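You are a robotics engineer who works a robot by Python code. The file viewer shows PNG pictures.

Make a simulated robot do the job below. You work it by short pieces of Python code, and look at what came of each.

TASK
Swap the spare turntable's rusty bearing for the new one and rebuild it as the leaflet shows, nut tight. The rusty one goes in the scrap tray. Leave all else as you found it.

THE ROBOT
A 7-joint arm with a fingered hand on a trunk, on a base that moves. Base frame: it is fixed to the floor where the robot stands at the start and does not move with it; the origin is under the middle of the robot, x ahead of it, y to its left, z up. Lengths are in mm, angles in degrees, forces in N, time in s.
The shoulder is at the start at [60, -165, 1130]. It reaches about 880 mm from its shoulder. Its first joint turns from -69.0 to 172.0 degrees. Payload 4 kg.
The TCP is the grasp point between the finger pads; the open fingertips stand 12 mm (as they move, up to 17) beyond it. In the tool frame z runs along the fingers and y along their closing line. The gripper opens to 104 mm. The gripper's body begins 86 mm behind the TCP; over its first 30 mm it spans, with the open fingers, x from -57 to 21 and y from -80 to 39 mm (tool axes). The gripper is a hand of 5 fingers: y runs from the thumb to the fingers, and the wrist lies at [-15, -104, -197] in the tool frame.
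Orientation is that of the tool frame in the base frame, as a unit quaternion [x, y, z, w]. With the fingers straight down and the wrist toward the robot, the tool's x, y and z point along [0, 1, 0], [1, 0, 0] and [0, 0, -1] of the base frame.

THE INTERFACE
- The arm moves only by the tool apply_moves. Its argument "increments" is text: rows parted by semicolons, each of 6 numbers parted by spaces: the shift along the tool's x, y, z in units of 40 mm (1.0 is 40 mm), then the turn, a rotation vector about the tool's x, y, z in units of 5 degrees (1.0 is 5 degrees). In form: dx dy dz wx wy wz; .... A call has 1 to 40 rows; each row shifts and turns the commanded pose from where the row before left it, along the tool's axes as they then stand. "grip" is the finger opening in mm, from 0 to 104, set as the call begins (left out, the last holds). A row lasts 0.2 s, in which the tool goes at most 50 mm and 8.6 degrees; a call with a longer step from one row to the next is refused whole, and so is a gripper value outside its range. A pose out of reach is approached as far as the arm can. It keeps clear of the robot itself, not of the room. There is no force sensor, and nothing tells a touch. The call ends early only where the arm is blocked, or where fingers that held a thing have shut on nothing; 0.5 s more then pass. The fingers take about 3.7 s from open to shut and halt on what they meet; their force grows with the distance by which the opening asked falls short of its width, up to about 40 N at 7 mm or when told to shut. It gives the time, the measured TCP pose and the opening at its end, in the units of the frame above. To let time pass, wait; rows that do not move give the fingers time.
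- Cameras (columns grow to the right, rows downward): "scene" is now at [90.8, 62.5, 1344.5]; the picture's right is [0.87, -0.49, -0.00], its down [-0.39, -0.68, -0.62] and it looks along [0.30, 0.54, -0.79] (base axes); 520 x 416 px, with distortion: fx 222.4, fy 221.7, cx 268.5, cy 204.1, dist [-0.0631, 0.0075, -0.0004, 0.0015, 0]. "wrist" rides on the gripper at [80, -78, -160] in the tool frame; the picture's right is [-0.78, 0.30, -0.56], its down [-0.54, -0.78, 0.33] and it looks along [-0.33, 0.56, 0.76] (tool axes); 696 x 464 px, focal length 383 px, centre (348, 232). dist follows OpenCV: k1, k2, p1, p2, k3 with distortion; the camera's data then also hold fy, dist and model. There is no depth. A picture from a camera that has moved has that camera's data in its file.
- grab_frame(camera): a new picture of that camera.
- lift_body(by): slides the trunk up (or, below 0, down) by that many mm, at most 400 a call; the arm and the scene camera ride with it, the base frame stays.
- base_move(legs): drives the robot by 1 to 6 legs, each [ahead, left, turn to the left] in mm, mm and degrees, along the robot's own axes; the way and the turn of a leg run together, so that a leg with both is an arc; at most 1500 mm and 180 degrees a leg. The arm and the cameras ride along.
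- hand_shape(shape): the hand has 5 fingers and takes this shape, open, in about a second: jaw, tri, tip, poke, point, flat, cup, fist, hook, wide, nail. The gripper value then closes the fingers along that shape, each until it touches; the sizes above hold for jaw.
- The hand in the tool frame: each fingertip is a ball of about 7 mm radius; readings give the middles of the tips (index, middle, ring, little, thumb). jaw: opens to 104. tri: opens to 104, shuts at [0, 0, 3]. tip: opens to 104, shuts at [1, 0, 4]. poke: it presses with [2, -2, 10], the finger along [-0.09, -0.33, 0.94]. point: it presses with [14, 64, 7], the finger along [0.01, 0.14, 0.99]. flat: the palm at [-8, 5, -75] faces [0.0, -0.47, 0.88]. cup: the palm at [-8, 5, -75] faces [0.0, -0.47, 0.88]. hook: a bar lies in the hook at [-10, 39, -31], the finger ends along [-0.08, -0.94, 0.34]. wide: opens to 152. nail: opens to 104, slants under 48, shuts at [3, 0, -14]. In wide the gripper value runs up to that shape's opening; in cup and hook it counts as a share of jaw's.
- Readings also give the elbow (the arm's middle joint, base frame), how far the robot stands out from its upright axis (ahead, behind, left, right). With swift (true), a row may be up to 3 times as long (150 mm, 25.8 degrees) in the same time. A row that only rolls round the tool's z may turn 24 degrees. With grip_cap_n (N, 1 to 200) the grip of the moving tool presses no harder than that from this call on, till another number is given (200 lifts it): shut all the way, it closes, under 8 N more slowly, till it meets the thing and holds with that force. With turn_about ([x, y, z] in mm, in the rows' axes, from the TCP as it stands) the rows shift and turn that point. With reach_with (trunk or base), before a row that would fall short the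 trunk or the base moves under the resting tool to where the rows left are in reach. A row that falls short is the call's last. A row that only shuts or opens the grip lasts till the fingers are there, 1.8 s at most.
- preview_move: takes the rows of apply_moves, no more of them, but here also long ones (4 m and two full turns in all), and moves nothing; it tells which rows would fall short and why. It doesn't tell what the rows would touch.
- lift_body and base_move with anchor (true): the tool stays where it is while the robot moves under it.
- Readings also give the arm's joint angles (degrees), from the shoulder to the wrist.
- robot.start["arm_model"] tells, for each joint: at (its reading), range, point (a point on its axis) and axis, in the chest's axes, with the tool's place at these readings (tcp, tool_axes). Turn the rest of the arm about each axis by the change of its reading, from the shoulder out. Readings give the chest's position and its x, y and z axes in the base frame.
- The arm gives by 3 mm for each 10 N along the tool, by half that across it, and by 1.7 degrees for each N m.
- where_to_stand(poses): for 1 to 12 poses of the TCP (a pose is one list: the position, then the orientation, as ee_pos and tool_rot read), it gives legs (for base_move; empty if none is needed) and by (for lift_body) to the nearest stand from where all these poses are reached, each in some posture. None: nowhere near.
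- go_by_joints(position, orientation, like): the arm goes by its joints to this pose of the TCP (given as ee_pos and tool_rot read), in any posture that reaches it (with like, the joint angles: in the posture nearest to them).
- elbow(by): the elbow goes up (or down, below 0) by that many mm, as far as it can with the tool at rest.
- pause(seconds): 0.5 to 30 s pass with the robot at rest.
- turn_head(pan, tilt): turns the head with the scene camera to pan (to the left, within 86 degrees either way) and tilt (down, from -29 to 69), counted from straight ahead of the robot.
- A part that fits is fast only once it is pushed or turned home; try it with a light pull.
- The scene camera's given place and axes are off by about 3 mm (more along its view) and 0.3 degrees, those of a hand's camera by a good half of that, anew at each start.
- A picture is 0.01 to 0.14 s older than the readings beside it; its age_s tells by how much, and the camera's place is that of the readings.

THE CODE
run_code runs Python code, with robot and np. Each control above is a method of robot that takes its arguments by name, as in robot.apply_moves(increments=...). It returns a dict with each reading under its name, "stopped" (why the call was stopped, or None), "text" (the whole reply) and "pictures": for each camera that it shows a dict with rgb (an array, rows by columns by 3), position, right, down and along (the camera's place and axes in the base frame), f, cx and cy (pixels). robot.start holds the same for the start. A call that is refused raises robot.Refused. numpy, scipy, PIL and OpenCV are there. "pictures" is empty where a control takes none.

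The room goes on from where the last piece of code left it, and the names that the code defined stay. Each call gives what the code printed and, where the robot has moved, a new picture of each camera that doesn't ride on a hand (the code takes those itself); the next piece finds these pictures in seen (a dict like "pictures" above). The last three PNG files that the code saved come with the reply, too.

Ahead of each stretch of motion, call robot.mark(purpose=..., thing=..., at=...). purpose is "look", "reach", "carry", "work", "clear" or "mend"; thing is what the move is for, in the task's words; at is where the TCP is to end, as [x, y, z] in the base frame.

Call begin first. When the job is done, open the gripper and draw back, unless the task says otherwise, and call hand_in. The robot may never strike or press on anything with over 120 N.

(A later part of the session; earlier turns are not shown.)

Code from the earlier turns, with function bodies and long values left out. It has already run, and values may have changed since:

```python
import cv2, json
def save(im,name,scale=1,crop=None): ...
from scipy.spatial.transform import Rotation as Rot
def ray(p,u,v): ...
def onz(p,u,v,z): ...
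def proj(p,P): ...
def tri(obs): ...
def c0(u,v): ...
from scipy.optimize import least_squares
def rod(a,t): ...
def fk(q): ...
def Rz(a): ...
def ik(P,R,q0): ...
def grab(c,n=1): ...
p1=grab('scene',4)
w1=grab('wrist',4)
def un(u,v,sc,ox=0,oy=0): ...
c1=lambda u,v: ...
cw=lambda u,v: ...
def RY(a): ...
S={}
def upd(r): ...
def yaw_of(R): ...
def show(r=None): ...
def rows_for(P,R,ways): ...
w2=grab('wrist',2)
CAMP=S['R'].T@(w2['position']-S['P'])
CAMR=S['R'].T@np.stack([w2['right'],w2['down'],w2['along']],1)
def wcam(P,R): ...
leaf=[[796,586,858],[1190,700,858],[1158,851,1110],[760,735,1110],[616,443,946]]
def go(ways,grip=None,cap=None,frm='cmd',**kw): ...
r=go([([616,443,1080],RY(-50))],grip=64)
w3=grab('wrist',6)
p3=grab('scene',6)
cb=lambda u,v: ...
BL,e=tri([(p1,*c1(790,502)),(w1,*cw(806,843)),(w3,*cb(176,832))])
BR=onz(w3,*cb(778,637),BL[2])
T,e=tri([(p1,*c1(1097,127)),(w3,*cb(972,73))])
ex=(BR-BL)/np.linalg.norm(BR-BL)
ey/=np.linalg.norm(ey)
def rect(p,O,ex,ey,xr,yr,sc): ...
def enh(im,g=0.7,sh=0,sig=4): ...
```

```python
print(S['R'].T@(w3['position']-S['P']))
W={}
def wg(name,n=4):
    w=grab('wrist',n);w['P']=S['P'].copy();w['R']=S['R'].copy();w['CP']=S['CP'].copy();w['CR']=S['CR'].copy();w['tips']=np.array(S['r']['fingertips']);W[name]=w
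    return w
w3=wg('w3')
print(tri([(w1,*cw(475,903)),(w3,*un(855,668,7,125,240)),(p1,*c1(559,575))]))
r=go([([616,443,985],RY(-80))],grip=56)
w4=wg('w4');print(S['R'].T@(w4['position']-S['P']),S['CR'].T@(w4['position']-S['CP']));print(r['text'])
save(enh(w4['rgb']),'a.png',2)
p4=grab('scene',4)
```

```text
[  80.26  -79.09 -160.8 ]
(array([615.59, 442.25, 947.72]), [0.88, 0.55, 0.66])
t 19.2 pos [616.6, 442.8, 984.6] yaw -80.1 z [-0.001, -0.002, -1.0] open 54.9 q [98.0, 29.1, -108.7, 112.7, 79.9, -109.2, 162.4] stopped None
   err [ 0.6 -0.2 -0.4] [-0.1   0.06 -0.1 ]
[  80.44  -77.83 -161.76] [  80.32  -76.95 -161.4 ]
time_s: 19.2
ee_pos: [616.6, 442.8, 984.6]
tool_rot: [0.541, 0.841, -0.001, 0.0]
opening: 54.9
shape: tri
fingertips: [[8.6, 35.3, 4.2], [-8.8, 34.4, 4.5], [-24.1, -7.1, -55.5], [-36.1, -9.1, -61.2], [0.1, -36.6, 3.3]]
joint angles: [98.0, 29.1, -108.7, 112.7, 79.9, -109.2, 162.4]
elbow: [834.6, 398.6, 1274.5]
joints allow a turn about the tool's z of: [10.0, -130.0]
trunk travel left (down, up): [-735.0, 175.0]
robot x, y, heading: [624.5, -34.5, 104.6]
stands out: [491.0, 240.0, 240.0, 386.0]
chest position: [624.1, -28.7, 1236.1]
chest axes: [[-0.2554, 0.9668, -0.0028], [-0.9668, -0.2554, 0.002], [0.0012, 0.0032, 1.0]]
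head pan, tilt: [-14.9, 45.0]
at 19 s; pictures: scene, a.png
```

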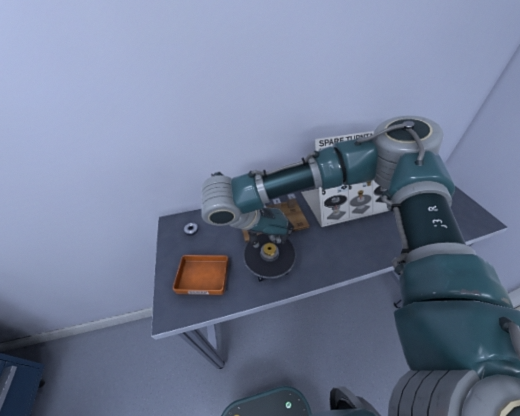

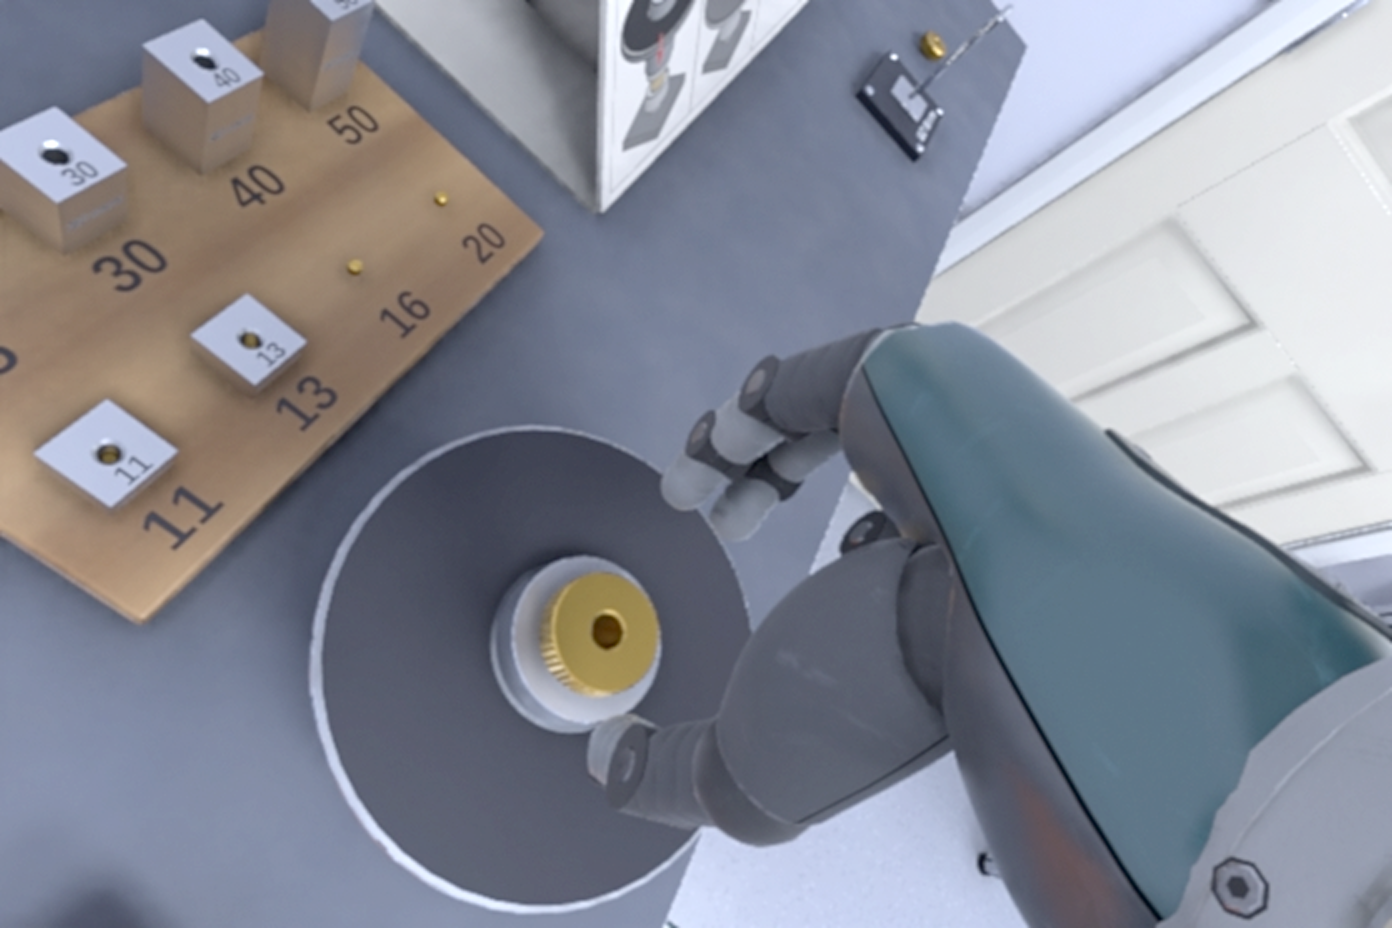

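```python
from scipy.ndimage import map_coordinates,gaussian_filter1d
def circ(c,r,a0=0,a1=360,n=90):
    t=np.radians(np.linspace(a0,a1,n));return np.array(c,float)+r*np.stack([np.cos(t),np.sin(t),0*t],1)
def view(p,center,half=60,sc=8,circles=(),pts=(),g=0.8):
    u,v=proj(p,center)[0] if len(center)==3 else center
    x0,y0=int(round(u-half)),int(round(v-half))
    pad=cv2.copyMakeBorder(p['rgb'],300,300,300,300,cv2.BORDER_CONSTANT)
    im=pad[y0+300:y0+300+2*half,x0+300:x0+300+2*half]
    im=enh(cv2.resize(im,None,fx=sc,fy=sc,interpolation=cv2.INTER_CUBIC),g).copy()
    cols=[(255,0,0),(0,255,0),(0,255,255),(255,0,255),(255,255,0),(0,0,255)]
    for i,(c,r_) in enumerate(circles):
        for q in (proj(p,circ(c,r_,n=60))-[x0,y0]+.5)*sc-.5: cv2.circle(im,(int(round(q[0])),int(round(q[1]))),1,cols[i%6],-1)
    for P in pts:
        q=(proj(p,P)[0]-[x0,y0]+.5)*sc-.5;cv2.drawMarker(im,(int(round(q[0])),int(round(q[1]))),(255,0,0),cv2.MARKER_CROSS,12,1)
    print('view origin',x0,y0,'sc',sc)
    return im
def edges(p,c,r_,feat='gray',sign=0,span=4,n=72,arc=None):
    im=p['rgb'].astype(float)
    F={'gray':im.mean(2),'yellow':(im[...,0]+im[...,1])/2-im[...,2],'blue':im[...,2],'red':im[...,0]-im[...,2]}[feat]
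    C=proj(p,circ(c,r_,0,360-360/n,n));C2=proj(p,circ(c,r_+.5,0,360-360/n,n));c0_=proj(p,c)[0];out=[]
    for a,b in zip(C,C2):
        ang=np.degrees(np.arctan2(-(a[1]-c0_[1]),a[0]-c0_[0]))%360
        if arc and not any((ang-l)%360<=(h-l) for l,h in arc): continue
        d=(b-a)/np.linalg.norm(b-a);ts=np.arange(-span-2,span+2.01,.1);xy=a+ts[:,None]*d
        if xy.min()<1 or xy[:,0].max()>F.shape[1]-2 or xy[:,1].max()>F.shape[0]-2: continue
        v=map_coordinates(F,[xy[:,1],xy[:,0]],order=1);g=gaussian_filter1d(v,6,order=1)*10
        g=np.abs(g) if sign==0 else g*sign
        i=20+np.argmax(g[20:-20])
        if 21<i<len(ts)-22 and g[i]>1.5: out.append(xy[i])
    return np.array(out)
def fitc(obs,c,r_,fixz=False,fixr=False):
    rays=[(np.array(p['position']),np.array([ray(p,*q)[1] for q in E])) for p,E in obs]
    def f(x):
        z=c[2] if fixz else x[2];rr=r_ if fixr else x[3];o=[]
        for O,D in rays:
            Q=O+D*((z-O[2])/D[:,2])[:,None];o.append(np.linalg.norm(Q[:,:2]-x[:2],axis=1)-rr)
        return np.concatenate(o)
    z=least_squares(f,np.r_[c,r_].astype(float),loss='soft_l1',f_scale=.15)
    return z.x.round(2),round(float(np.median(np.abs(z.fun))),2),len(z.fun)
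N=[615.6,442.3,947.7]
for nm,c,r_,ft,sg,arc in [('nut',N,16,'yellow',-1,[(-70,140)]),('hub',[615.6,442.3,936],24,'gray',-1,[(40,130),(-70,-10)]),('mat',[615.6,442.3,916],72,'gray',1,[(20,280)])]:
    obs=[(w,edges(w,c,r_,ft,sg,5,arc=arc)) for w in (w1,w2,w3,w4)]
    print(nm,fitc(obs,c,r_),[fitc([o],c,r_,fixz=True) for o in obs])
save(np.hstack([view(w4,N,60,7),view(w4,N,60,7,[(N,16),([615.6,442.3,937.7],16),([615.6,442.3,936],24),([615.6,442.3,916],24)])]),'a.png')
save(view(p4,N,40,12),'b.png')
```

```text
nut (array([617.17, 442.31, 942.86,  18.12]), 0.17, 143) [(array([615.25, 441.38, 947.7 ,  18.22]), 0.14, 34), (array([615.42, 441.32, 947.39,  18.2 ]), 0.12, 33), (array([615.88, 441.76, 947.7 ,  17.29]), 0.06, 42), (array([616.49, 443.68, 946.88,  16.98]), 0.08, 34)]
hub (array([618.1 , 442.63, 931.45,  25.68]), 0.21, 104) [(array([616.11, 442.97, 936.  ,  24.6 ]), 0.05, 21), (array([616.16, 442.62, 936.  ,  24.79]), 0.05, 21), (array([616.29, 441.77, 936.  ,  25.  ]), 0.05, 31), (array([616.87, 443.57, 936.  ,  24.79]), 0.07, 31)]
mat (array([616.99, 442.49, 921.12,  72.25]), 0.25, 140) [(array([618.38, 443.46, 916.26,  73.16]), 0.06, 31), (array([618.39, 443.42, 915.93,  73.05]), 0.05, 33), (array([619.07, 442.16, 916.  ,  73.44]), 0.05, 53), (array([620.  , 442.23, 916.  ,  73.64]), 0.11, 23)]
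view origin 244 258 sc 7
view origin 244 258 sc 7
view origin 230 208 sc 12
at 19 s; pictures: a.png, b.png
```

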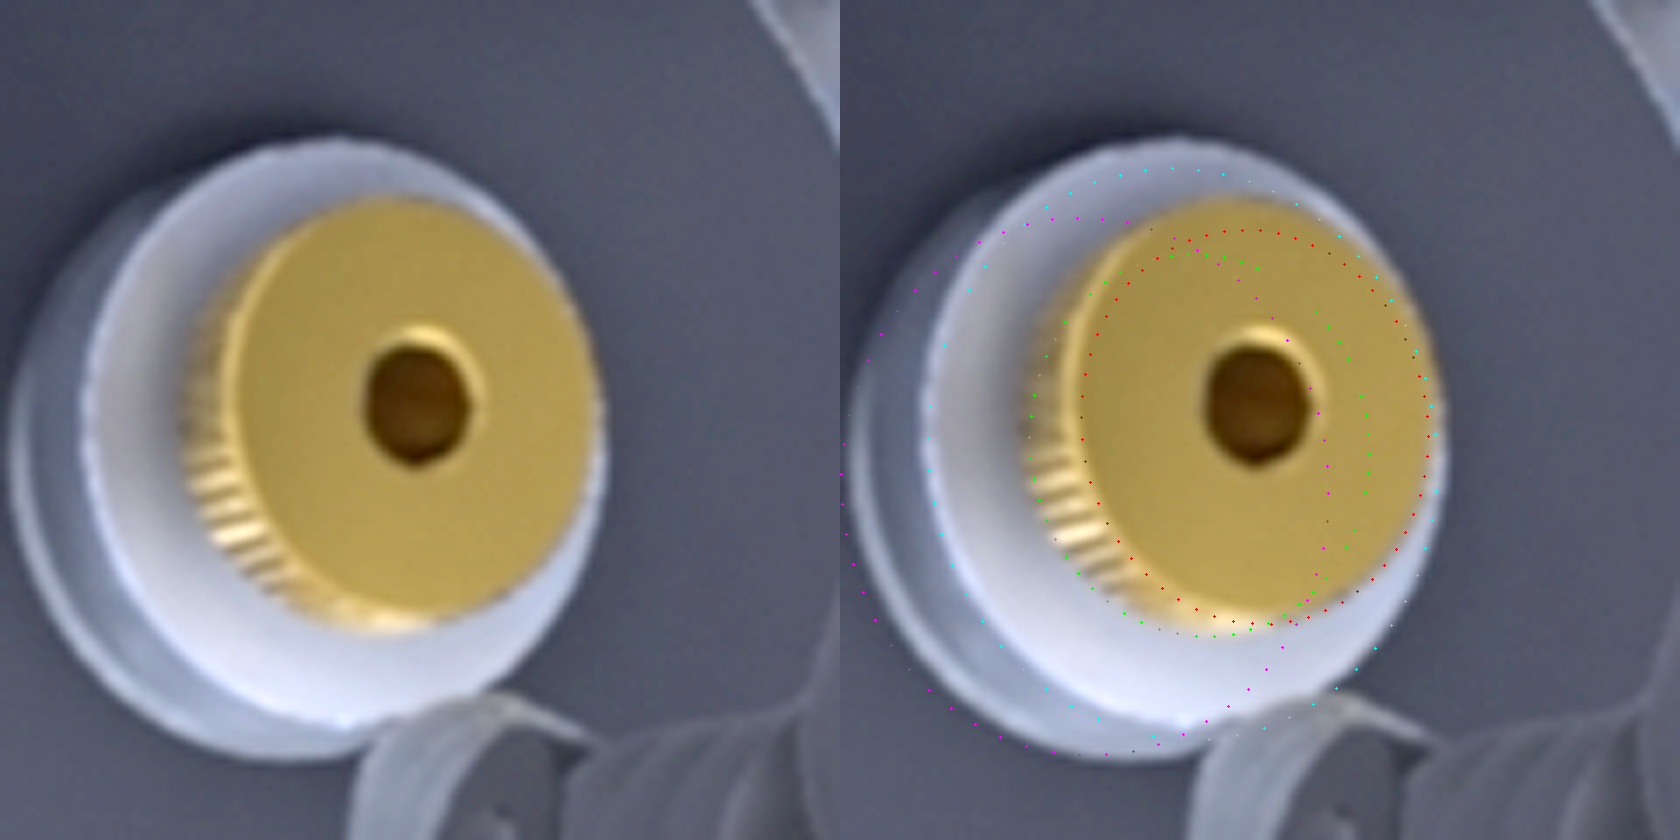

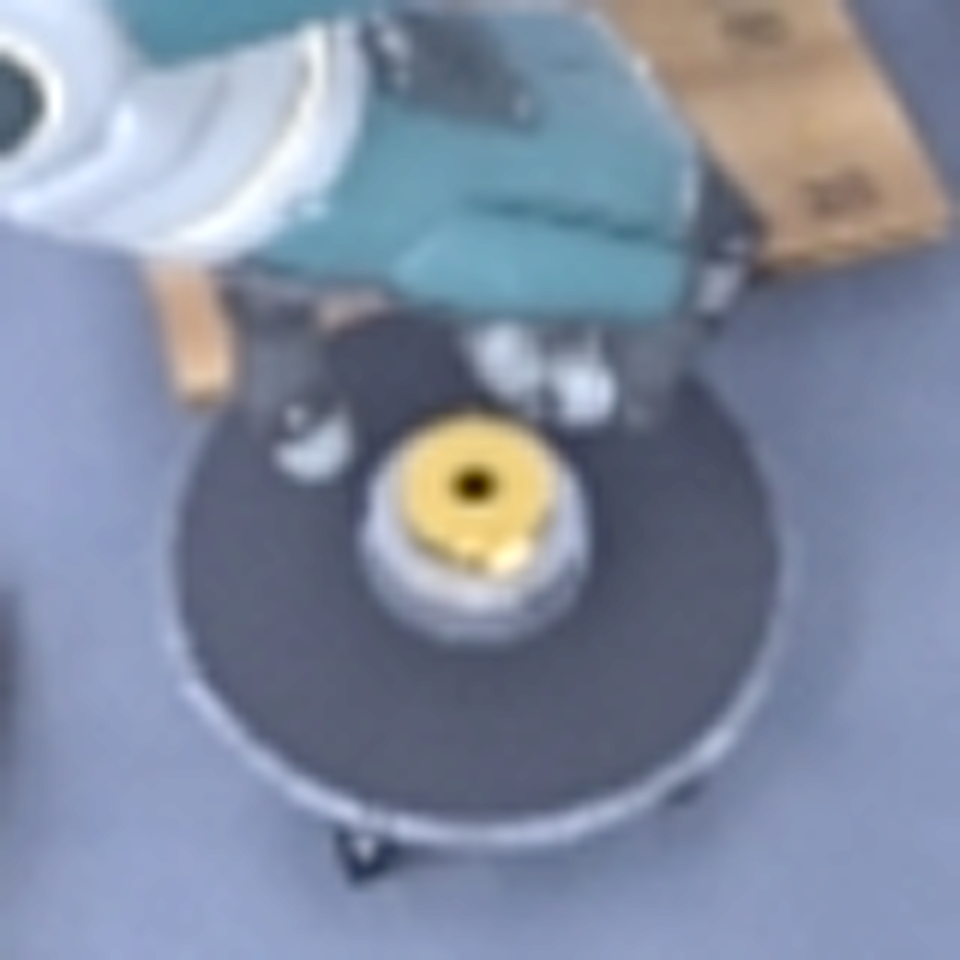

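```python
AX=np.array([616.4,442.7])
robot.mark(purpose='reach',thing='nut',at=[*AX,947.5])
go([([*AX,955],RY(-80),15),([*AX,947.5],RY(-80),4)],grip=46)
w5=wg('w5')
def grip(v,cap=None,n=1):
    a=dict(increments='; '.join(['0 0 0 0 0 0']*n),grip=v)
    if cap is not None:a['grip_cap_n']=cap
    r=upd(robot.apply_moves(**a));show();print('   tips',r['fingertips'],'err',(S['P']-S['CP']).round(1));return r
r=grip(0,cap=30);print(r['text'])
w6=wg('w6');p6=grab('scene',4)
tp=lambda w:[w['P']+w['R']@t for t in w['tips'][[0,1,4]]]
save(np.hstack([view(w5,N,70,6,pts=tp(w5)),view(w6,N,70,6,pts=tp(w6))]),'a.png')
save(view(p6,N,40,12),'b.png')
```

```text
t 20.5 pos [616.5, 442.1, 947.5] yaw -79.9 z [-0.002, -0.003, -1.0] open 43.6 q [96.5, 27.0, -114.3, 111.2, 77.6, -103.8, 164.3] stopped None
   err [ 0.1 -0.6  0. ] [-0.19  0.12  0.05]
t 22.0 pos [617.3, 439.9, 950.3] yaw -80.1 z [0.003, 0.001, -1.0] open 22.4 q [96.7, 27.0, -114.2, 111.3, 77.7, -104.1, 164.5] stopped None
   tips [[10.9, 18.1, 3.1], [-7.7, 22.3, 4.2], [-24.6, -7.2, -61.1], [-36.5, -6.8, -66.4], [1.4, -12.7, 2.5]] err [ 0.9 -2.8  2.8]
time_s: 22.0
ee_pos: [617.3, 439.9, 950.3]
tool_rot: [0.541, 0.841, 0.001, 0.001]
opening: 22.4
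shape: tri
fingertips: [[10.9, 18.1, 3.1], [-7.7, 22.3, 4.2], [-24.6, -7.2, -61.1], [-36.5, -6.8, -66.4], [1.4, -12.7, 2.5]]
joint angles: [96.7, 27.0, -114.2, 111.3, 77.7, -104.1, 164.5]
elbow: [822.9, 404.8, 1264.4]
joints allow a turn about the tool's z of: [10.0, -120.0]
trunk travel left (down, up): [-735.0, 175.0]
robot x, y, heading: [624.5, -34.5, 104.6]
stands out: [489.0, 240.0, 240.0, 378.0]
chest position: [626.1, -29.2, 1239.8]
chest axes: [[-0.2551, 0.9669, -0.0017], [-0.9669, -0.2551, 0.0022], [0.0017, 0.0022, 1.0]]
head pan, tilt: [-14.9, 45.0]
view origin 270 229 sc 6
view origin 264 234 sc 6
view origin 229 209 sc 12
at 22 s; pictures: scene, a.png, b.png
```

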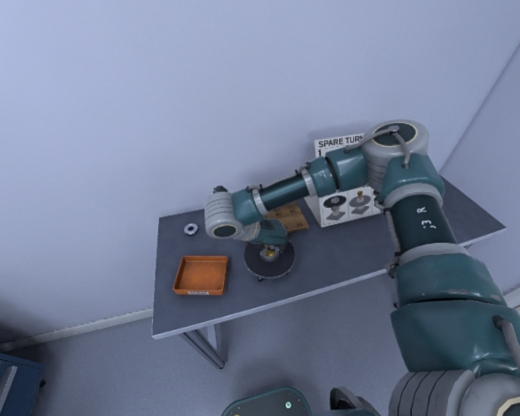

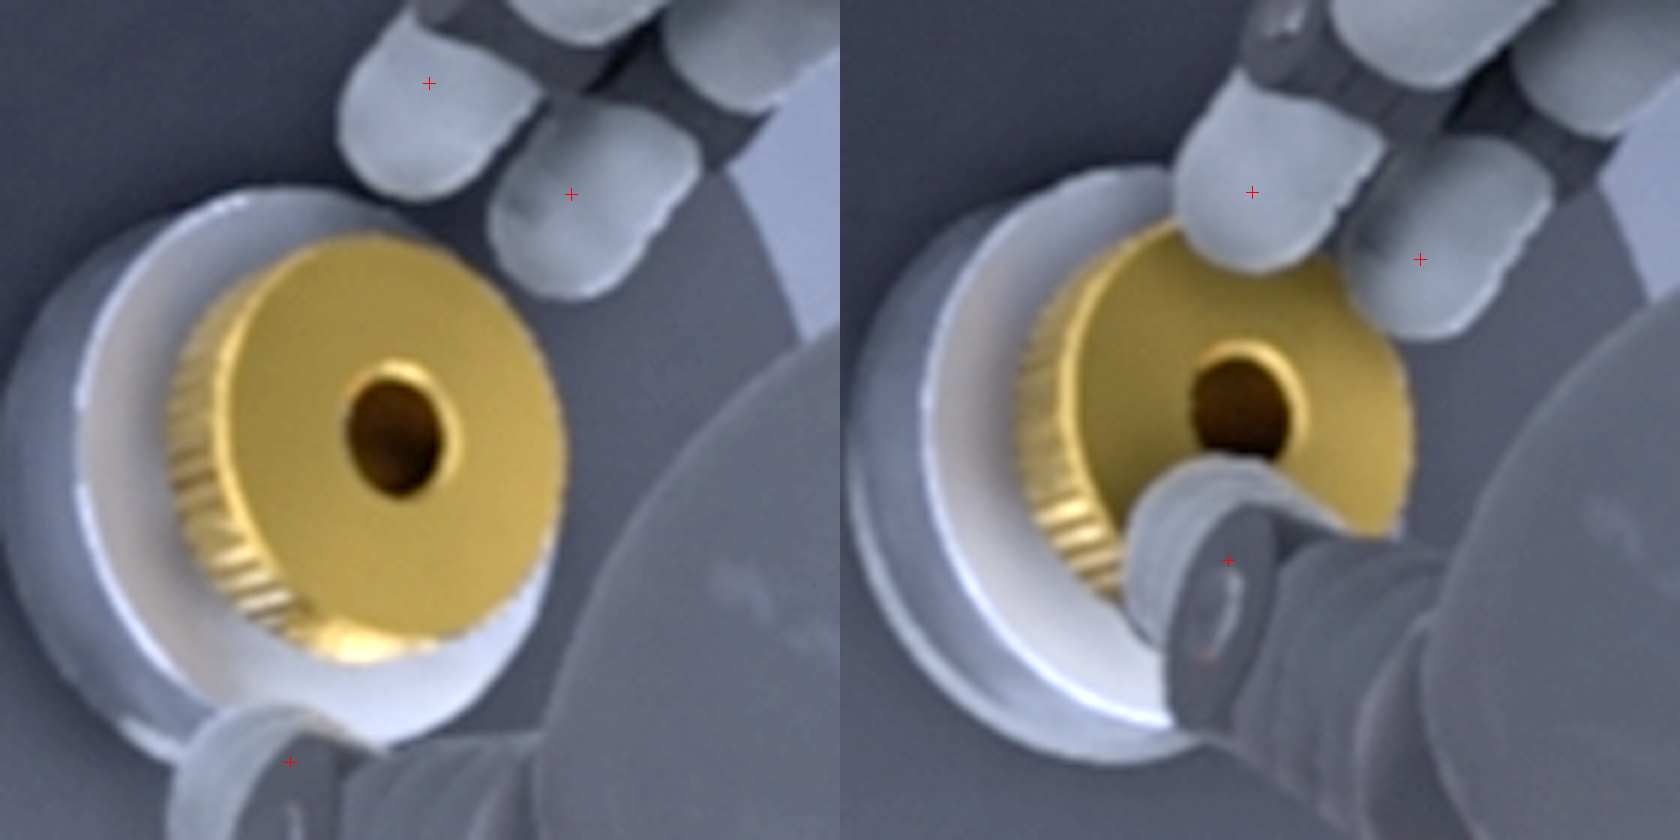

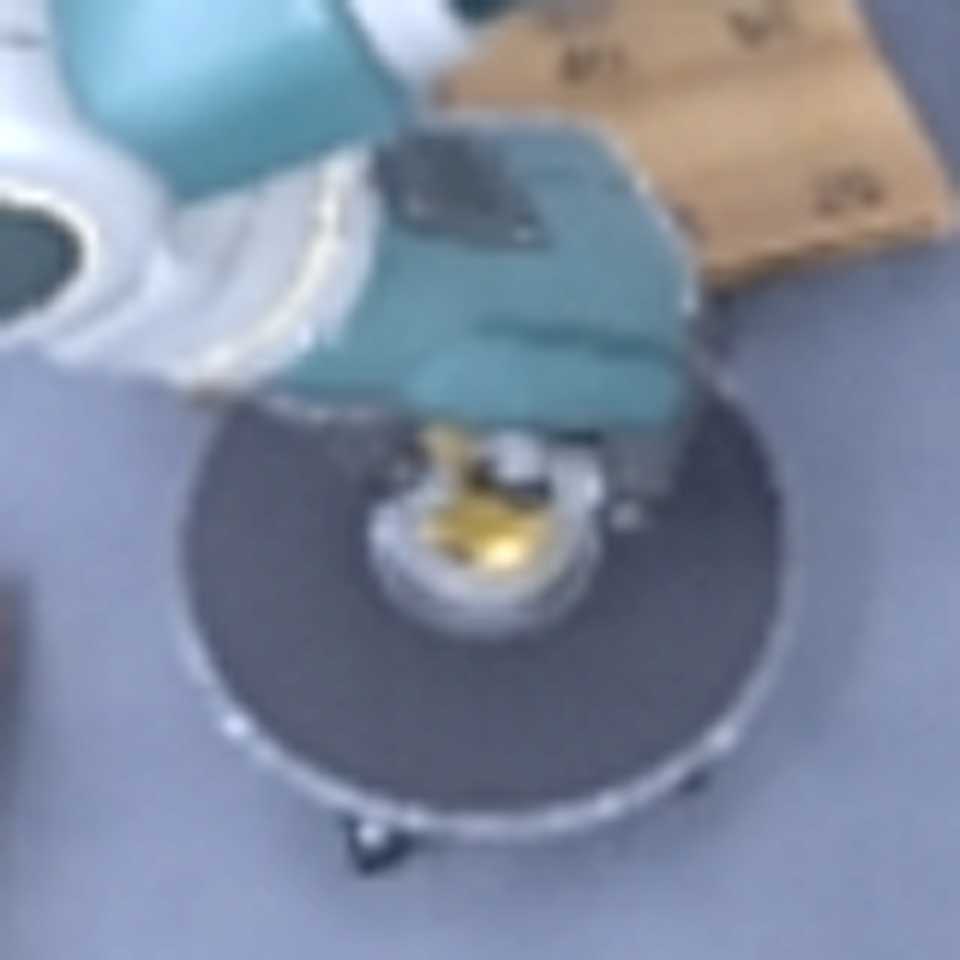

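```python
for nm,c,r_,ft,sg,arc in [('nut',[616.5,442.7,945],17,'yellow',-1,[(-70,140)]),('hole',[616.5,442.7,944],5,'gray',1,None),('mat',[617,442.5,921],72,'gray',1,[(70,280)])]:
    obs=[(w,edges(w,c,r_,ft,sg,4,arc=arc)) for w in (w1,w2,w3,w4,w5)]
    x=fitc(obs,c,r_);print(nm,x)
    for o in obs: print('    ',fitc([o],x[0][:3],x[0][3],fixz=True))
for w in (w3,w4,w5,w6):
    M=np.stack([w['right'],w['down'],w['along']],1)
    print(w['R'].T@(w['position']-w['P']),np.degrees(Rot.from_matrix(w['R'].T@M@CAMR.T).as_rotvec()),'cmd',w['CR'].T@(w['position']-w['CP']),np.degrees(Rot.from_matrix(w['CR'].T@M@CAMR.T).as_rotvec()))
save(enh(w5['rgb']),'a.png',2)
```

```text
nut (array([617.68, 442.26, 940.98,  18.36]), 0.28, 194)
     (array([617.63, 442.13, 940.98,  18.62]), 0.16, 34)
     (array([617.8 , 442.06, 940.98,  18.6 ]), 0.12, 33)
     (array([618.38, 442.13, 941.11,  17.71]), 0.06, 42)
     (array([619.63, 442.52, 940.91,  17.82]), 0.1, 42)
     (array([617.24, 441.31, 941.01,  17.74]), 0.13, 43)
hole (array([617.44, 442.3 , 943.01,   5.27]), 0.46, 324)
     (array([617.11, 442.89, 943.01,   5.35]), 0.08, 55)
     (array([ 617.34,  442.53, 2153.86,    5.36]), 0.15, 53)
     (array([617.53, 441.9 , 943.01,   5.23]), 0.08, 72)
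     (array([618.67, 442.64, 943.01,   5.13]), 0.08, 72)
     (array([615.66, 441.64, 941.95,   5.07]), 0.08, 72)
mat (array([618.2 , 442.24, 918.07,  72.91]), 0.46, 158)
     (array([617.84, 443.18, 918.07,  72.83]), 0.04, 22)
     (array([618.03, 443.11, 918.09,  72.87]), 0.04, 22)
     (array([618.33, 442.04, 918.07,  72.97]), 0.03, 42)
     (array([619.46, 442.48, 917.78,  73.26]), 0.03, 43)
     (array([616.64, 441.32, 918.07,  72.84]), 0.04, 29)
[  80.26  -79.09 -160.8 ] [0.04 0.01 0.05] cmd [  79.62  -79.4  -162.1 ] [ 0.3   0.04 -0.08]
[  80.44  -77.83 -161.76] [0.09 0.01 0.02] cmd [  80.32  -76.95 -161.4 ] [ 0.18 -0.05  0.13]
[  80.24  -80.95 -160.5 ] [-0.   -0.07  0.14] cmd [  79.93  -80.65 -160.6 ] [ 0.19 -0.19  0.09]
[  81.32  -78.39 -161.27] [-0.03  0.12  0.09] cmd [  78.64  -79.04 -163.8 ] [-0.19  0.09  0.19]
at 22 s; pictures: a.png
```

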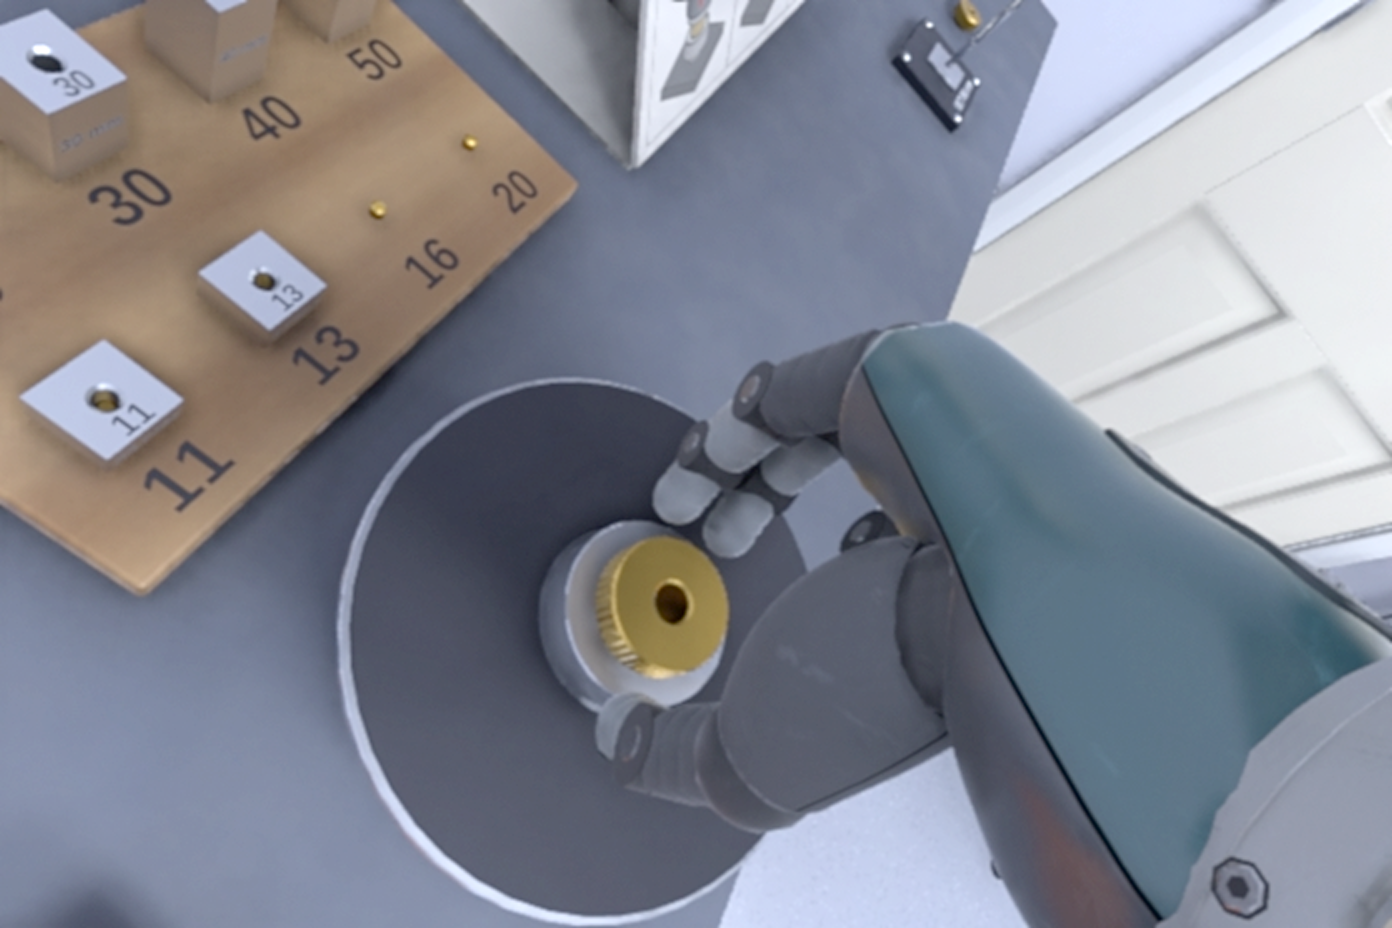

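```python
w1['P']=np.array([565.6,501.5,1093.9]);w1['R']=Rot.from_quat([-0.129,0.992,-0.001,-0.001]).as_matrix()
w2['P']=np.array([565.8,501.2,1093.4]);w2['R']=w1['R']
W['w1']=w1;W['w2']=w2
def Mof(w): return np.stack([w['right'],w['down'],w['along']],1)
for w in W.values(): w['pos0']=np.array(w['position']);w['M0']=Mof(w)
CAMR=Rot.from_matrix([w['R'].T@w['M0'] for w in W.values()]).mean().as_matrix()
CAMP=np.array([80.3,-78.2,-160.4]);CAMP0=CAMP.copy();CAMR0=CAMR.copy()
def setcam(w,P,R):
    c=wcam(P,R)
    for k in ('position','right','down','along'): w[k]=c[k]
for w in W.values(): setcam(w,w['P'],w['R'])
man={'d11':{'w1':(482,628),'w3':(292,482),'w4':(183,517),'w5':(189,475)},
'd13':{'w1':(574,673),'w3':(407,450),'w4':(306,402),'w5':(326,354)},
'd16':{'w1':(656,714),'w3':(503,423),'w4':(405,316),'w5':(431,265)},
'd20':{'w3':(584,402),'w4':(484,244),'w5':(515,192)},
'd25':{'w1':(535,515),'w3':(236,348)},
'd30':{'w1':(617,562),'w3':(354,328),'w4':(129,266),'w5':(130,198)},
'd40':{'w1':(691,605),'w3':(454,312),'w4':(257,187),'w5':(272,117)},
'd50':{'w3':(538,298),'w4':(353,125),'w5':(375,56)},
'b11':{'w1':(510,581),'w3':(274,425),'w4':(107,454),'w5':(102,400)},
'b13':{'w1':(601,626),'w3':(394,397),'w4':(249,341),'w5':(262,280)},
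'b30':{'w1':(656,513),'w3':(348,254),'w4':(54,154),'w5':(44,59)},
'b40':{'w1':(739,556),'w3':(459,233),'w4':(203,60)}}
FT={}
for k,o in man.items():
    FT[k],e=tri([(W[n],*cw(*q)) for n,q in o.items()]);print(k,FT[k],e)
def patch(w,X,h,sc=4):
    im=rect(w,X,[1,0,0],[0,1,0],(-h,h),(-h,h),sc).astype(np.float32).mean(2);return cv2.GaussianBlur(im,(0,0),1.5)
REF={k:('w3' if k in('d25','b30') else 'w4') for k in FT}
REFUV={k:proj(W[REF[k]],FT[k])[0] for k in FT}
def match(w):
    out={}
    for k,X in FT.items():
        uv=proj(w,X)[0]
        if not(15<uv[0]<680 and 15<uv[1]<449) or (X-w['position'])@w['along']<50:continue
        h=10 if k[0]=='d' else 9
        Xr=onz(W[REF[k]],*REFUV[k],X[2]);T_=patch(W[REF[k]],Xr,h);I=patch(w,X,h+4)
        m=cv2.matchTemplate(I,T_,cv2.TM_CCOEFF_NORMED);j,i=np.unravel_index(m.argmax(),m.shape)
        if m.max()<0.85 or not(0<i<32 and 0<j<32):continue
        di=.5*(m[j,i-1]-m[j,i+1])/(m[j,i-1]-2*m[j,i]+m[j,i+1]);dj=.5*(m[j-1,i]-m[j+1,i])/(m[j-1,i]-2*m[j,i]+m[j+1,i])
        out[k]=proj(w,X+[(i+di-16)/4,-(j+dj-16)/4,0])[0]
    return out
for n,w in W.items(): w['m']=match(w);print(n,list(w['m']))
```

```text
d11 [565.15 547.61 861.51] [0.66, 0.84, 0.33, 0.14]
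d13 [619.67 564.44 859.7 ] [0.51, 0.62, 0.17, 0.17]
d16 [672.72 579.22 861.14] [0.31, 1.2, 0.73, 0.43]
d20 [725.06 593.83 863.28] [0.54, 0.42, 0.23]
d25 [547.76 628.12 836.66] [0.35, 0.35]
d30 [600.63 634.14 856.19] [0.45, 0.71, 0.32, 0.21]
d40 [651.1  643.06 867.85] [0.72, 0.87, 0.2, 0.21]
d50 [705.41 661.11 864.66] [0.57, 0.71, 0.17]
b11 [558.8  574.69 865.59] [0.61, 0.58, 0.52, 0.38]
b13 [612.16 588.65 872.48] [0.46, 0.15, 0.68, 0.3]
b30 [592.74 656.34 890.39] [0.73, 0.69, 0.27, 0.25]
b40 [649.09 675.35 895.47] [1.28, 1.15, 0.26]
w3 ['d11', 'd13', 'd16', 'd20', 'd25', 'd30', 'd40', 'd50', 'b11', 'b13', 'b30', 'b40']
w4 ['d11', 'd13', 'd16', 'd20', 'd30', 'd40', 'd50', 'b11', 'b13', 'b30', 'b40']
w5 ['d11', 'd13', 'd16', 'd20', 'd30', 'd40', 'd50', 'b11', 'b13', 'b30']
w6 ['d11', 'd13', 'd16', 'd20', 'd30', 'd40', 'd50', 'b11', 'b13']
w1 ['d11', 'd13', 'd16', 'd25', 'd30', 'd40', 'b11', 'b30', 'b40']
w2 ['d11', 'd13', 'd16', 'd25', 'd30', 'd40', 'b11', 'b30', 'b40']
at 22 s; pictures: none, as the robot has not moved
```

```python
for k in FT:
    z=861+(0 if k[0]=='d' else int(k[1:]));FT[k]=onz(W[REF[k]],*REFUV[k],z)
for n,w in W.items(): w['m']=match(w)
def tipfit(w,i,arc):
    t=w['tips'][i];c=wcam([0,0,0],np.eye(3));uv=proj(c,t)[0];F=w['rgb'].astype(float).mean(2);E=[]
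    for it in range(2):
        E=[]
        for a in np.radians(np.arange(arc[0],arc[1],6)):
            ts=np.arange(8,18.1,.1);xy=uv+ts[:,None]*[np.cos(a),-np.sin(a)]
            g=-gaussian_filter1d(map_coordinates(F,[xy[:,1],xy[:,0]],order=1),6,order=1);E.append(xy[np.argmax(g)])
        E=np.array(E);z=least_squares(lambda x:np.linalg.norm(E-x[:2],axis=1)-x[2],np.r_[uv,13],loss='soft_l1',f_scale=.3);uv=z.x[:2]
    return z.x,proj(c,t)[0]
for n in ('w3','w4','w5','w6'):
    for i in (0,1):
        a,b=tipfit(W[n],i,(160,300));print(n,i,a,b,a[:2]-b)
CI={'nut':[942,17.5],'mat':[918,73]}
for n,w in W.items():
    w['c']={'mat':edges(w,[617.5,442.3,918],73,'gray',1,4,arc=[(80,280)])}
    if n in('w3','w4','w5'): w['c']['nut']=edges(w,[617.5,442.3,942],17.5,'yellow',-1,4,arc=[(-70,125)])
def BA(names,verbose=True):
    global CAMP,CAMR,AX
    fk_=list(FT);ck=list(CI);nv=len(names)
    x0=np.r_[np.zeros(6),np.zeros(6*nv),np.ravel([FT[k][:2] for k in fk_]),FT['d11'][2],AX,np.ravel([CI[k] for k in ck])]
    def unpack(x):
        cp=CAMP0+x[:3];cr=Rot.from_rotvec(np.radians(x[3:6])).as_matrix()@CAMR0;o=6+6*nv
        zb=x[o+2*len(fk_)];F={k:np.r_[x[o+2*i:o+2*i+2],zb+(0 if k[0]=='d' else int(k[1:]))] for i,k in enumerate(fk_)};o+=2*len(fk_)+1
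        return cp,cr,F,x[o:o+2],{k:x[o+2+2*i:o+4+2*i] for i,k in enumerate(ck)}
    def f(x):
        cp,cr,F,ax,C=unpack(x);res=[x[:3]/1.8,x[3:6]/.18]
        for j,n in enumerate(names):
            w=W[n];d=x[6+6*j:12+6*j];res+=[d[:3]/.45,d[3:]/.08]
            P=w['P']+d[:3];R=Rot.from_rotvec(np.radians(d[3:])).as_matrix()@w['R'];O=P+R@cp;M=R@cr
            if w['m']:
                c=(np.array([F[k] for k in w['m']])-O)@M
                res.append(((c[:,:2]/c[:,2:]*383.4+[348,232])-np.array(list(w['m'].values()))).ravel()/.25)
            for k,E in w.get('c',{}).items():
                if len(E)==0: continue
                D=np.c_[(E-[348,232])/383.4,np.ones(len(E))]@M.T;Q=O+D*((C[k][0]-O[2])/D[:,2])[:,None]
                res.append((np.linalg.norm(Q[:,:2]-ax,axis=1)-C[k][1])/.3)
            for t,uv in w.get('t',[]):
                c=(t-cp)@cr;res.append((c[:2]/c[2]*383.4+[348,232]-uv)/1.5)
        return np.concatenate(res)
    z=least_squares(f,x0,loss='soft_l1',f_scale=2);cp,cr,F,ax,C=unpack(z.x)
    sd=np.sqrt(np.diag(np.linalg.pinv(z.jac.T@z.jac)))
    CAMP,CAMR,AX=cp,cr,ax.copy();FT.update(F);CI.update({k:v.tolist() for k,v in C.items()})
    for j,n in enumerate(names):
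        w=W[n];d=z.x[6+6*j:12+6*j];w['Pt']=w['P']+d[:3];w['Rt']=Rot.from_rotvec(np.radians(d[3:])).as_matrix()@w['R'];setcam(w,w['Pt'],w['Rt'])
        if verbose: print(n,d)
    print('rms',np.sqrt(np.mean(z.fun**2)),'mount',z.x[:6],'sd',sd[:6]);print('board',F['d11'][2],'AX',ax,C,'sd',sd[-3-2*len(ck):])
for n in ('w3','w4','w5'): W[n]['t']=[(W[n]['tips'][i],tipfit(W[n],i,(160,300))[0][:2]) for i in (0,1)]
BA(list(W))
```

```text
w3 0 [344.57 235.61  12.75] [344.84 235.83] [-0.27 -0.22]
w3 1 [368.05 256.36   8.87] [369.76 252.34] [-1.71  4.03]
w4 0 [342.53 242.32  12.56] [343.36 241.14] [-0.83  1.18]
w4 1 [367.61 253.47  17.08] [366.46 258.71] [ 1.15 -5.24]
w5 0 [338.77 248.94  12.8 ] [340.41 246.84] [-1.64  2.11]
w5 1 [364.08 265.28  13.18] [364.2  265.36] [-0.12 -0.08]
w6 0 [332.26 265.6   13.34] [331.17 264.05] [1.1  1.55]
w6 1 [360.16 276.88  13.37] [359.33 275.49] [0.83 1.39]
w3 [ 0.35 -0.4  -0.35 -0.17 -0.02 -0.06]
w4 [ 0.03 -0.13 -0.07 -0.02  0.03  0.03]
w5 [-0.45 -0.6   0.08  0.12 -0.06  0.07]
w6 [-0.06  0.99 -0.    0.12  0.08  0.05]
w1 [ 0.21 -0.09  0.13 -0.   -0.03 -0.02]
w2 [-0.1   0.48  0.19  0.05 -0.02 -0.06]
rms 0.4963306903121444 mount [-1.29  0.9   0.06  0.13  0.14 -0.08] sd [0.51 0.53 0.72 0.08 0.07 0.16]
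board 861.8087653989616 AX [619.37 442.1 ] {'nut': array([941.48,  17.55]), 'mat': array([917.83,  72.71])} sd [1.5  0.49 0.35 1.01 0.09 1.09 0.29]
at 22 s; pictures: none, as the robot has not moved
```

```python
for n in ('w3','w4'): W[n]['t']=W[n]['t'][:1]
W['w6']['t']=[(W['w6']['tips'][i],tipfit(W['w6'],i,(160,300))[0][:2]) for i in (0,1)]
def wg(name,n=4):
    w=grab('wrist',n);w['P']=S['P'].copy();w['R']=S['R'].copy();w['CP']=S['CP'].copy();w['CR']=S['CR'].copy();w['tips']=np.array(S['r']['fingertips']);W[name]=w
    w['pos0']=np.array(w['position']);w['M0']=Mof(w);setcam(w,w['P'],w['R']);w['m']=match(w)
    return w
robot.mark(purpose='mend',thing='nut',at=[619,442.2,941])
grip(46)
go([([619,442.2,941],RY(-80),3)])
w7=wg('w7');N=np.r_[AX,941.5]
save(view(w7,N,70,7,[(N,17.5),([*AX,931.5],17.5),([*AX,930],25.5),([*AX,917.8],25.5)],pts=tp(w7)),'a.png')
```

```text
t 23.3 pos [616.2, 440.8, 947.2] yaw -79.9 z [-0.001, -0.002, -1.0] open 47.3 q [96.5, 27.0, -114.3, 111.3, 77.6, -103.8, 164.4] stopped None
   tips [[9.5, 29.6, 3.5], [-8.2, 31.0, 3.8], [-25.7, -6.6, -55.1], [-37.0, -8.8, -61.8], [0.3, -31.8, 2.9]] err [-0.2 -1.9 -0.3]
t 24.2 pos [619.5, 441.2, 941.3] yaw -79.9 z [-0.001, -0.002, -1.0] open 46.7 q [96.0, 27.4, -114.7, 111.4, 76.9, -103.4, 164.5] stopped None
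   err [ 0.5 -1.   0.3] [-0.1   0.06  0.15]
view origin 268 232 sc 7
at 24 s; pictures: scene, a.png
```

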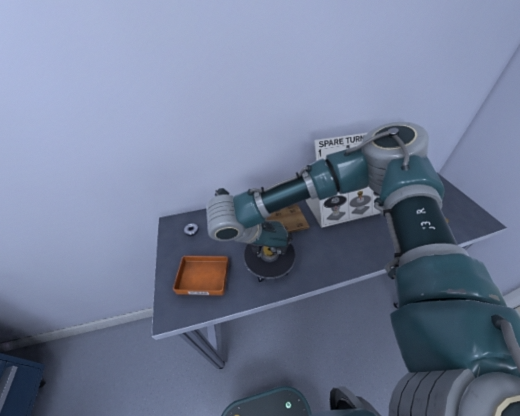

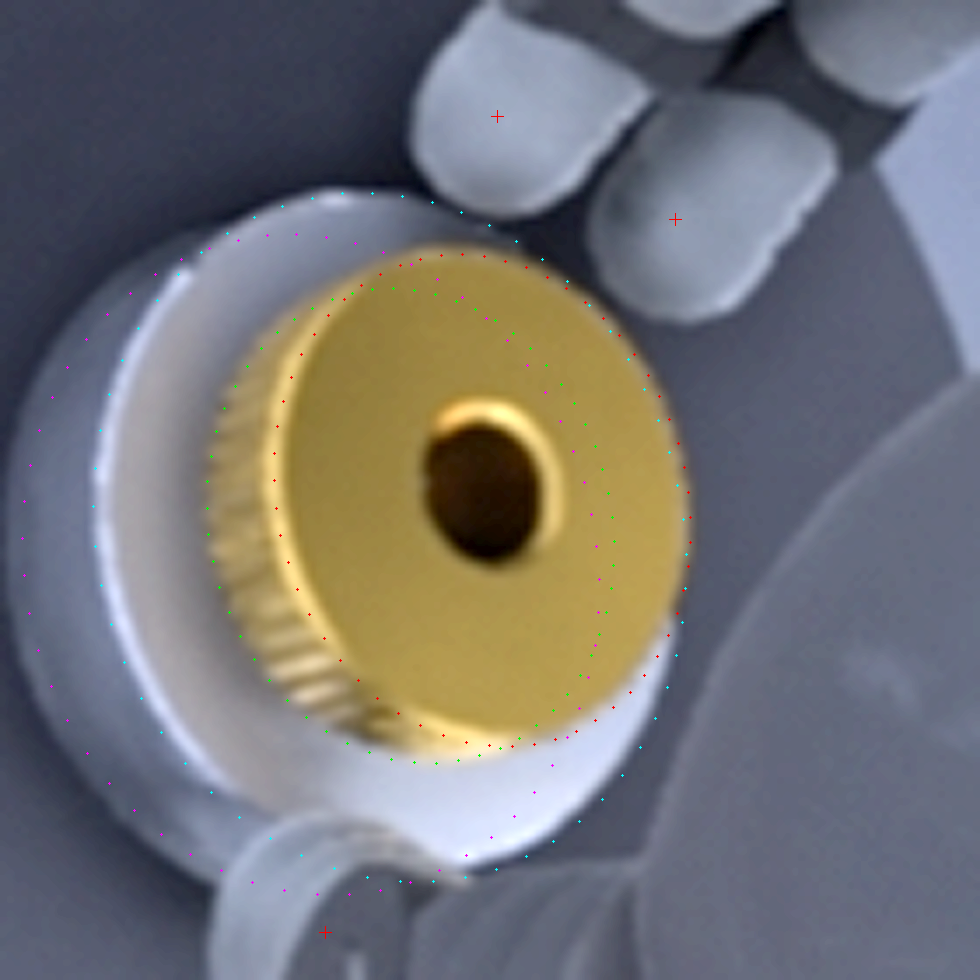

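```python
robot.mark(purpose='reach',thing='nut',at=[619,442.2,941])
grip(0,cap=30)
w8=wg('w8')
save(view(w8,N,70,7,[(N,17.5),([*AX,931.5],17.5),([*AX,930],25.5),([*AX,917.8],25.5)],pts=tp(w8)),'a.png')
```

```text
t 25.7 pos [618.8, 440.8, 943.2] yaw -79.9 z [0.007, 0.0, -1.0] open 27.7 q [96.0, 27.1, -114.8, 111.4, 76.8, -103.7, 164.6] stopped None
   tips [[8.1, 21.7, 4.1], [-9.2, 24.6, 4.7], [-25.3, -6.8, -60.9], [-36.0, -7.2, -66.7], [0.8, -21.9, 2.5]] err [-0.2 -1.4  2.2]
view origin 266 231 sc 7
at 26 s; pictures: scene, a.png
```

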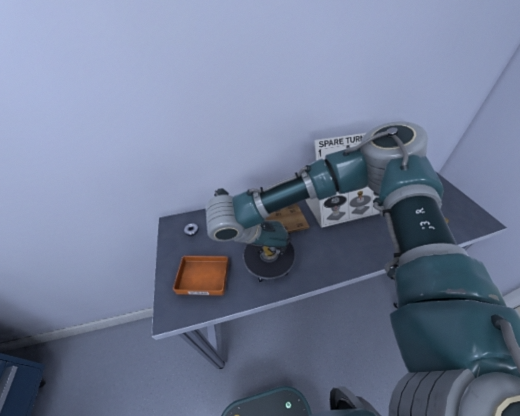

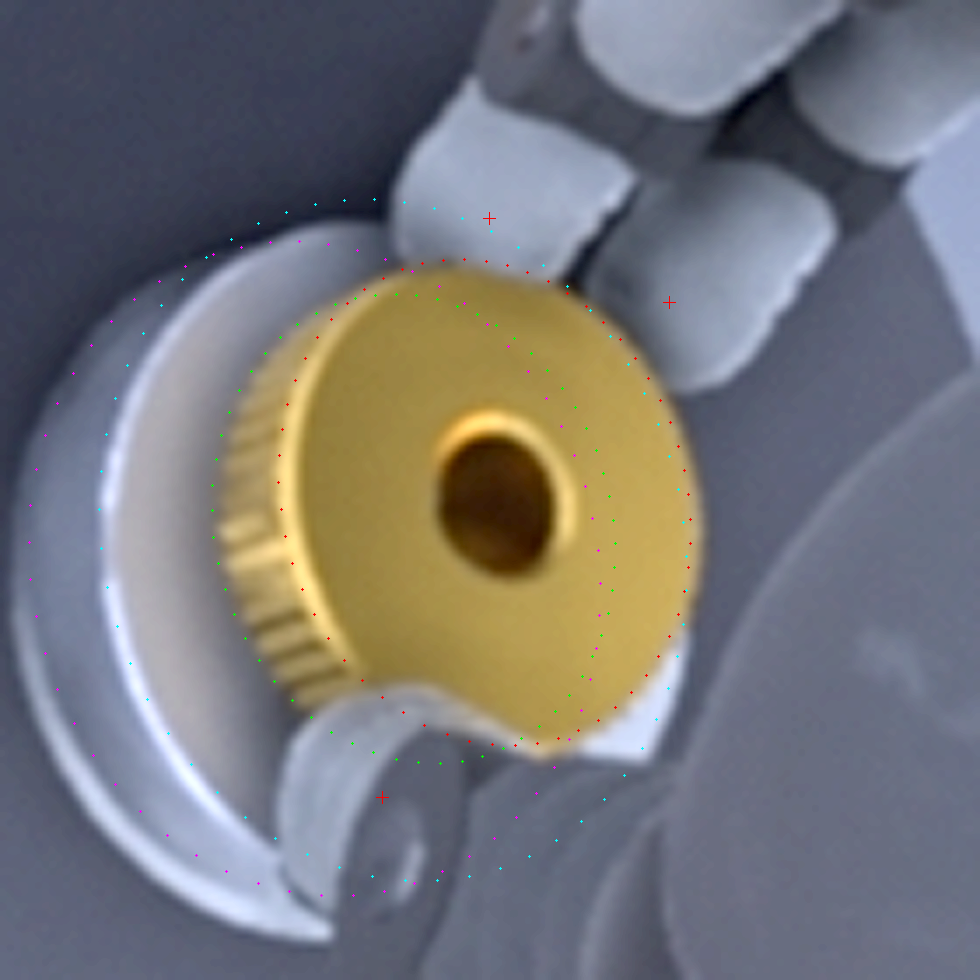

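```python
robot.mark(purpose='work',thing='nut',at=[619,442.2,942.5])
r=go([([619,442.2,942.5],RY(10),3,8)]);print(r['text'])
w9=wg('w9')
OV=lambda:[(N,17.5),([*AX,931.5],17.5),([*AX,930],25.5),([*AX,917.8],25.5)]
save(view(w9,N,70,7,OV(),pts=tp(w9)),'a.png');save(enh(w9['rgb']),'b.png',2)
```

```text
t 28.6 pos [616.2, 447.3, 945.5] yaw 10.0 z [-0.007, 0.015, -1.0] open 11.3 q [101.9, 52.9, -124.3, 130.8, 36.6, -58.7, 88.3] stopped None
   err [-2.8  5.1  3. ] [ 0.85  0.42 -0.  ]
time_s: 28.6
ee_pos: [616.2, 447.3, 945.5]
tool_rot: [-0.213, 0.977, 0.008, -0.002]
opening: 11.3
shape: tri
fingertips: [[8.4, 13.2, 4.0], [-8.2, 14.6, 2.8], [-24.8, -5.3, -64.9], [-37.1, -5.4, -70.5], [6.9, 7.4, -6.2]]
joint angles: [101.9, 52.9, -124.3, 130.8, 36.6, -58.7, 88.3]
elbow: [963.4, 343.0, 1273.1]
joints allow a turn about the tool's z of: [100.0, -40.0]
trunk travel left (down, up): [-735.0, 175.0]
robot x, y, heading: [626.0, -33.6, 104.8]
stands out: [521.0, 240.0, 240.0, 503.0]
chest position: [624.8, -24.9, 1239.3]
chest axes: [[-0.2548, 0.967, -0.0055], [-0.967, -0.2548, 0.0018], [0.0003, 0.0058, 1.0]]
head pan, tilt: [-14.9, 45.0]
view origin 262 246 sc 7
at 29 s; pictures: scene, a.png, b.png
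```

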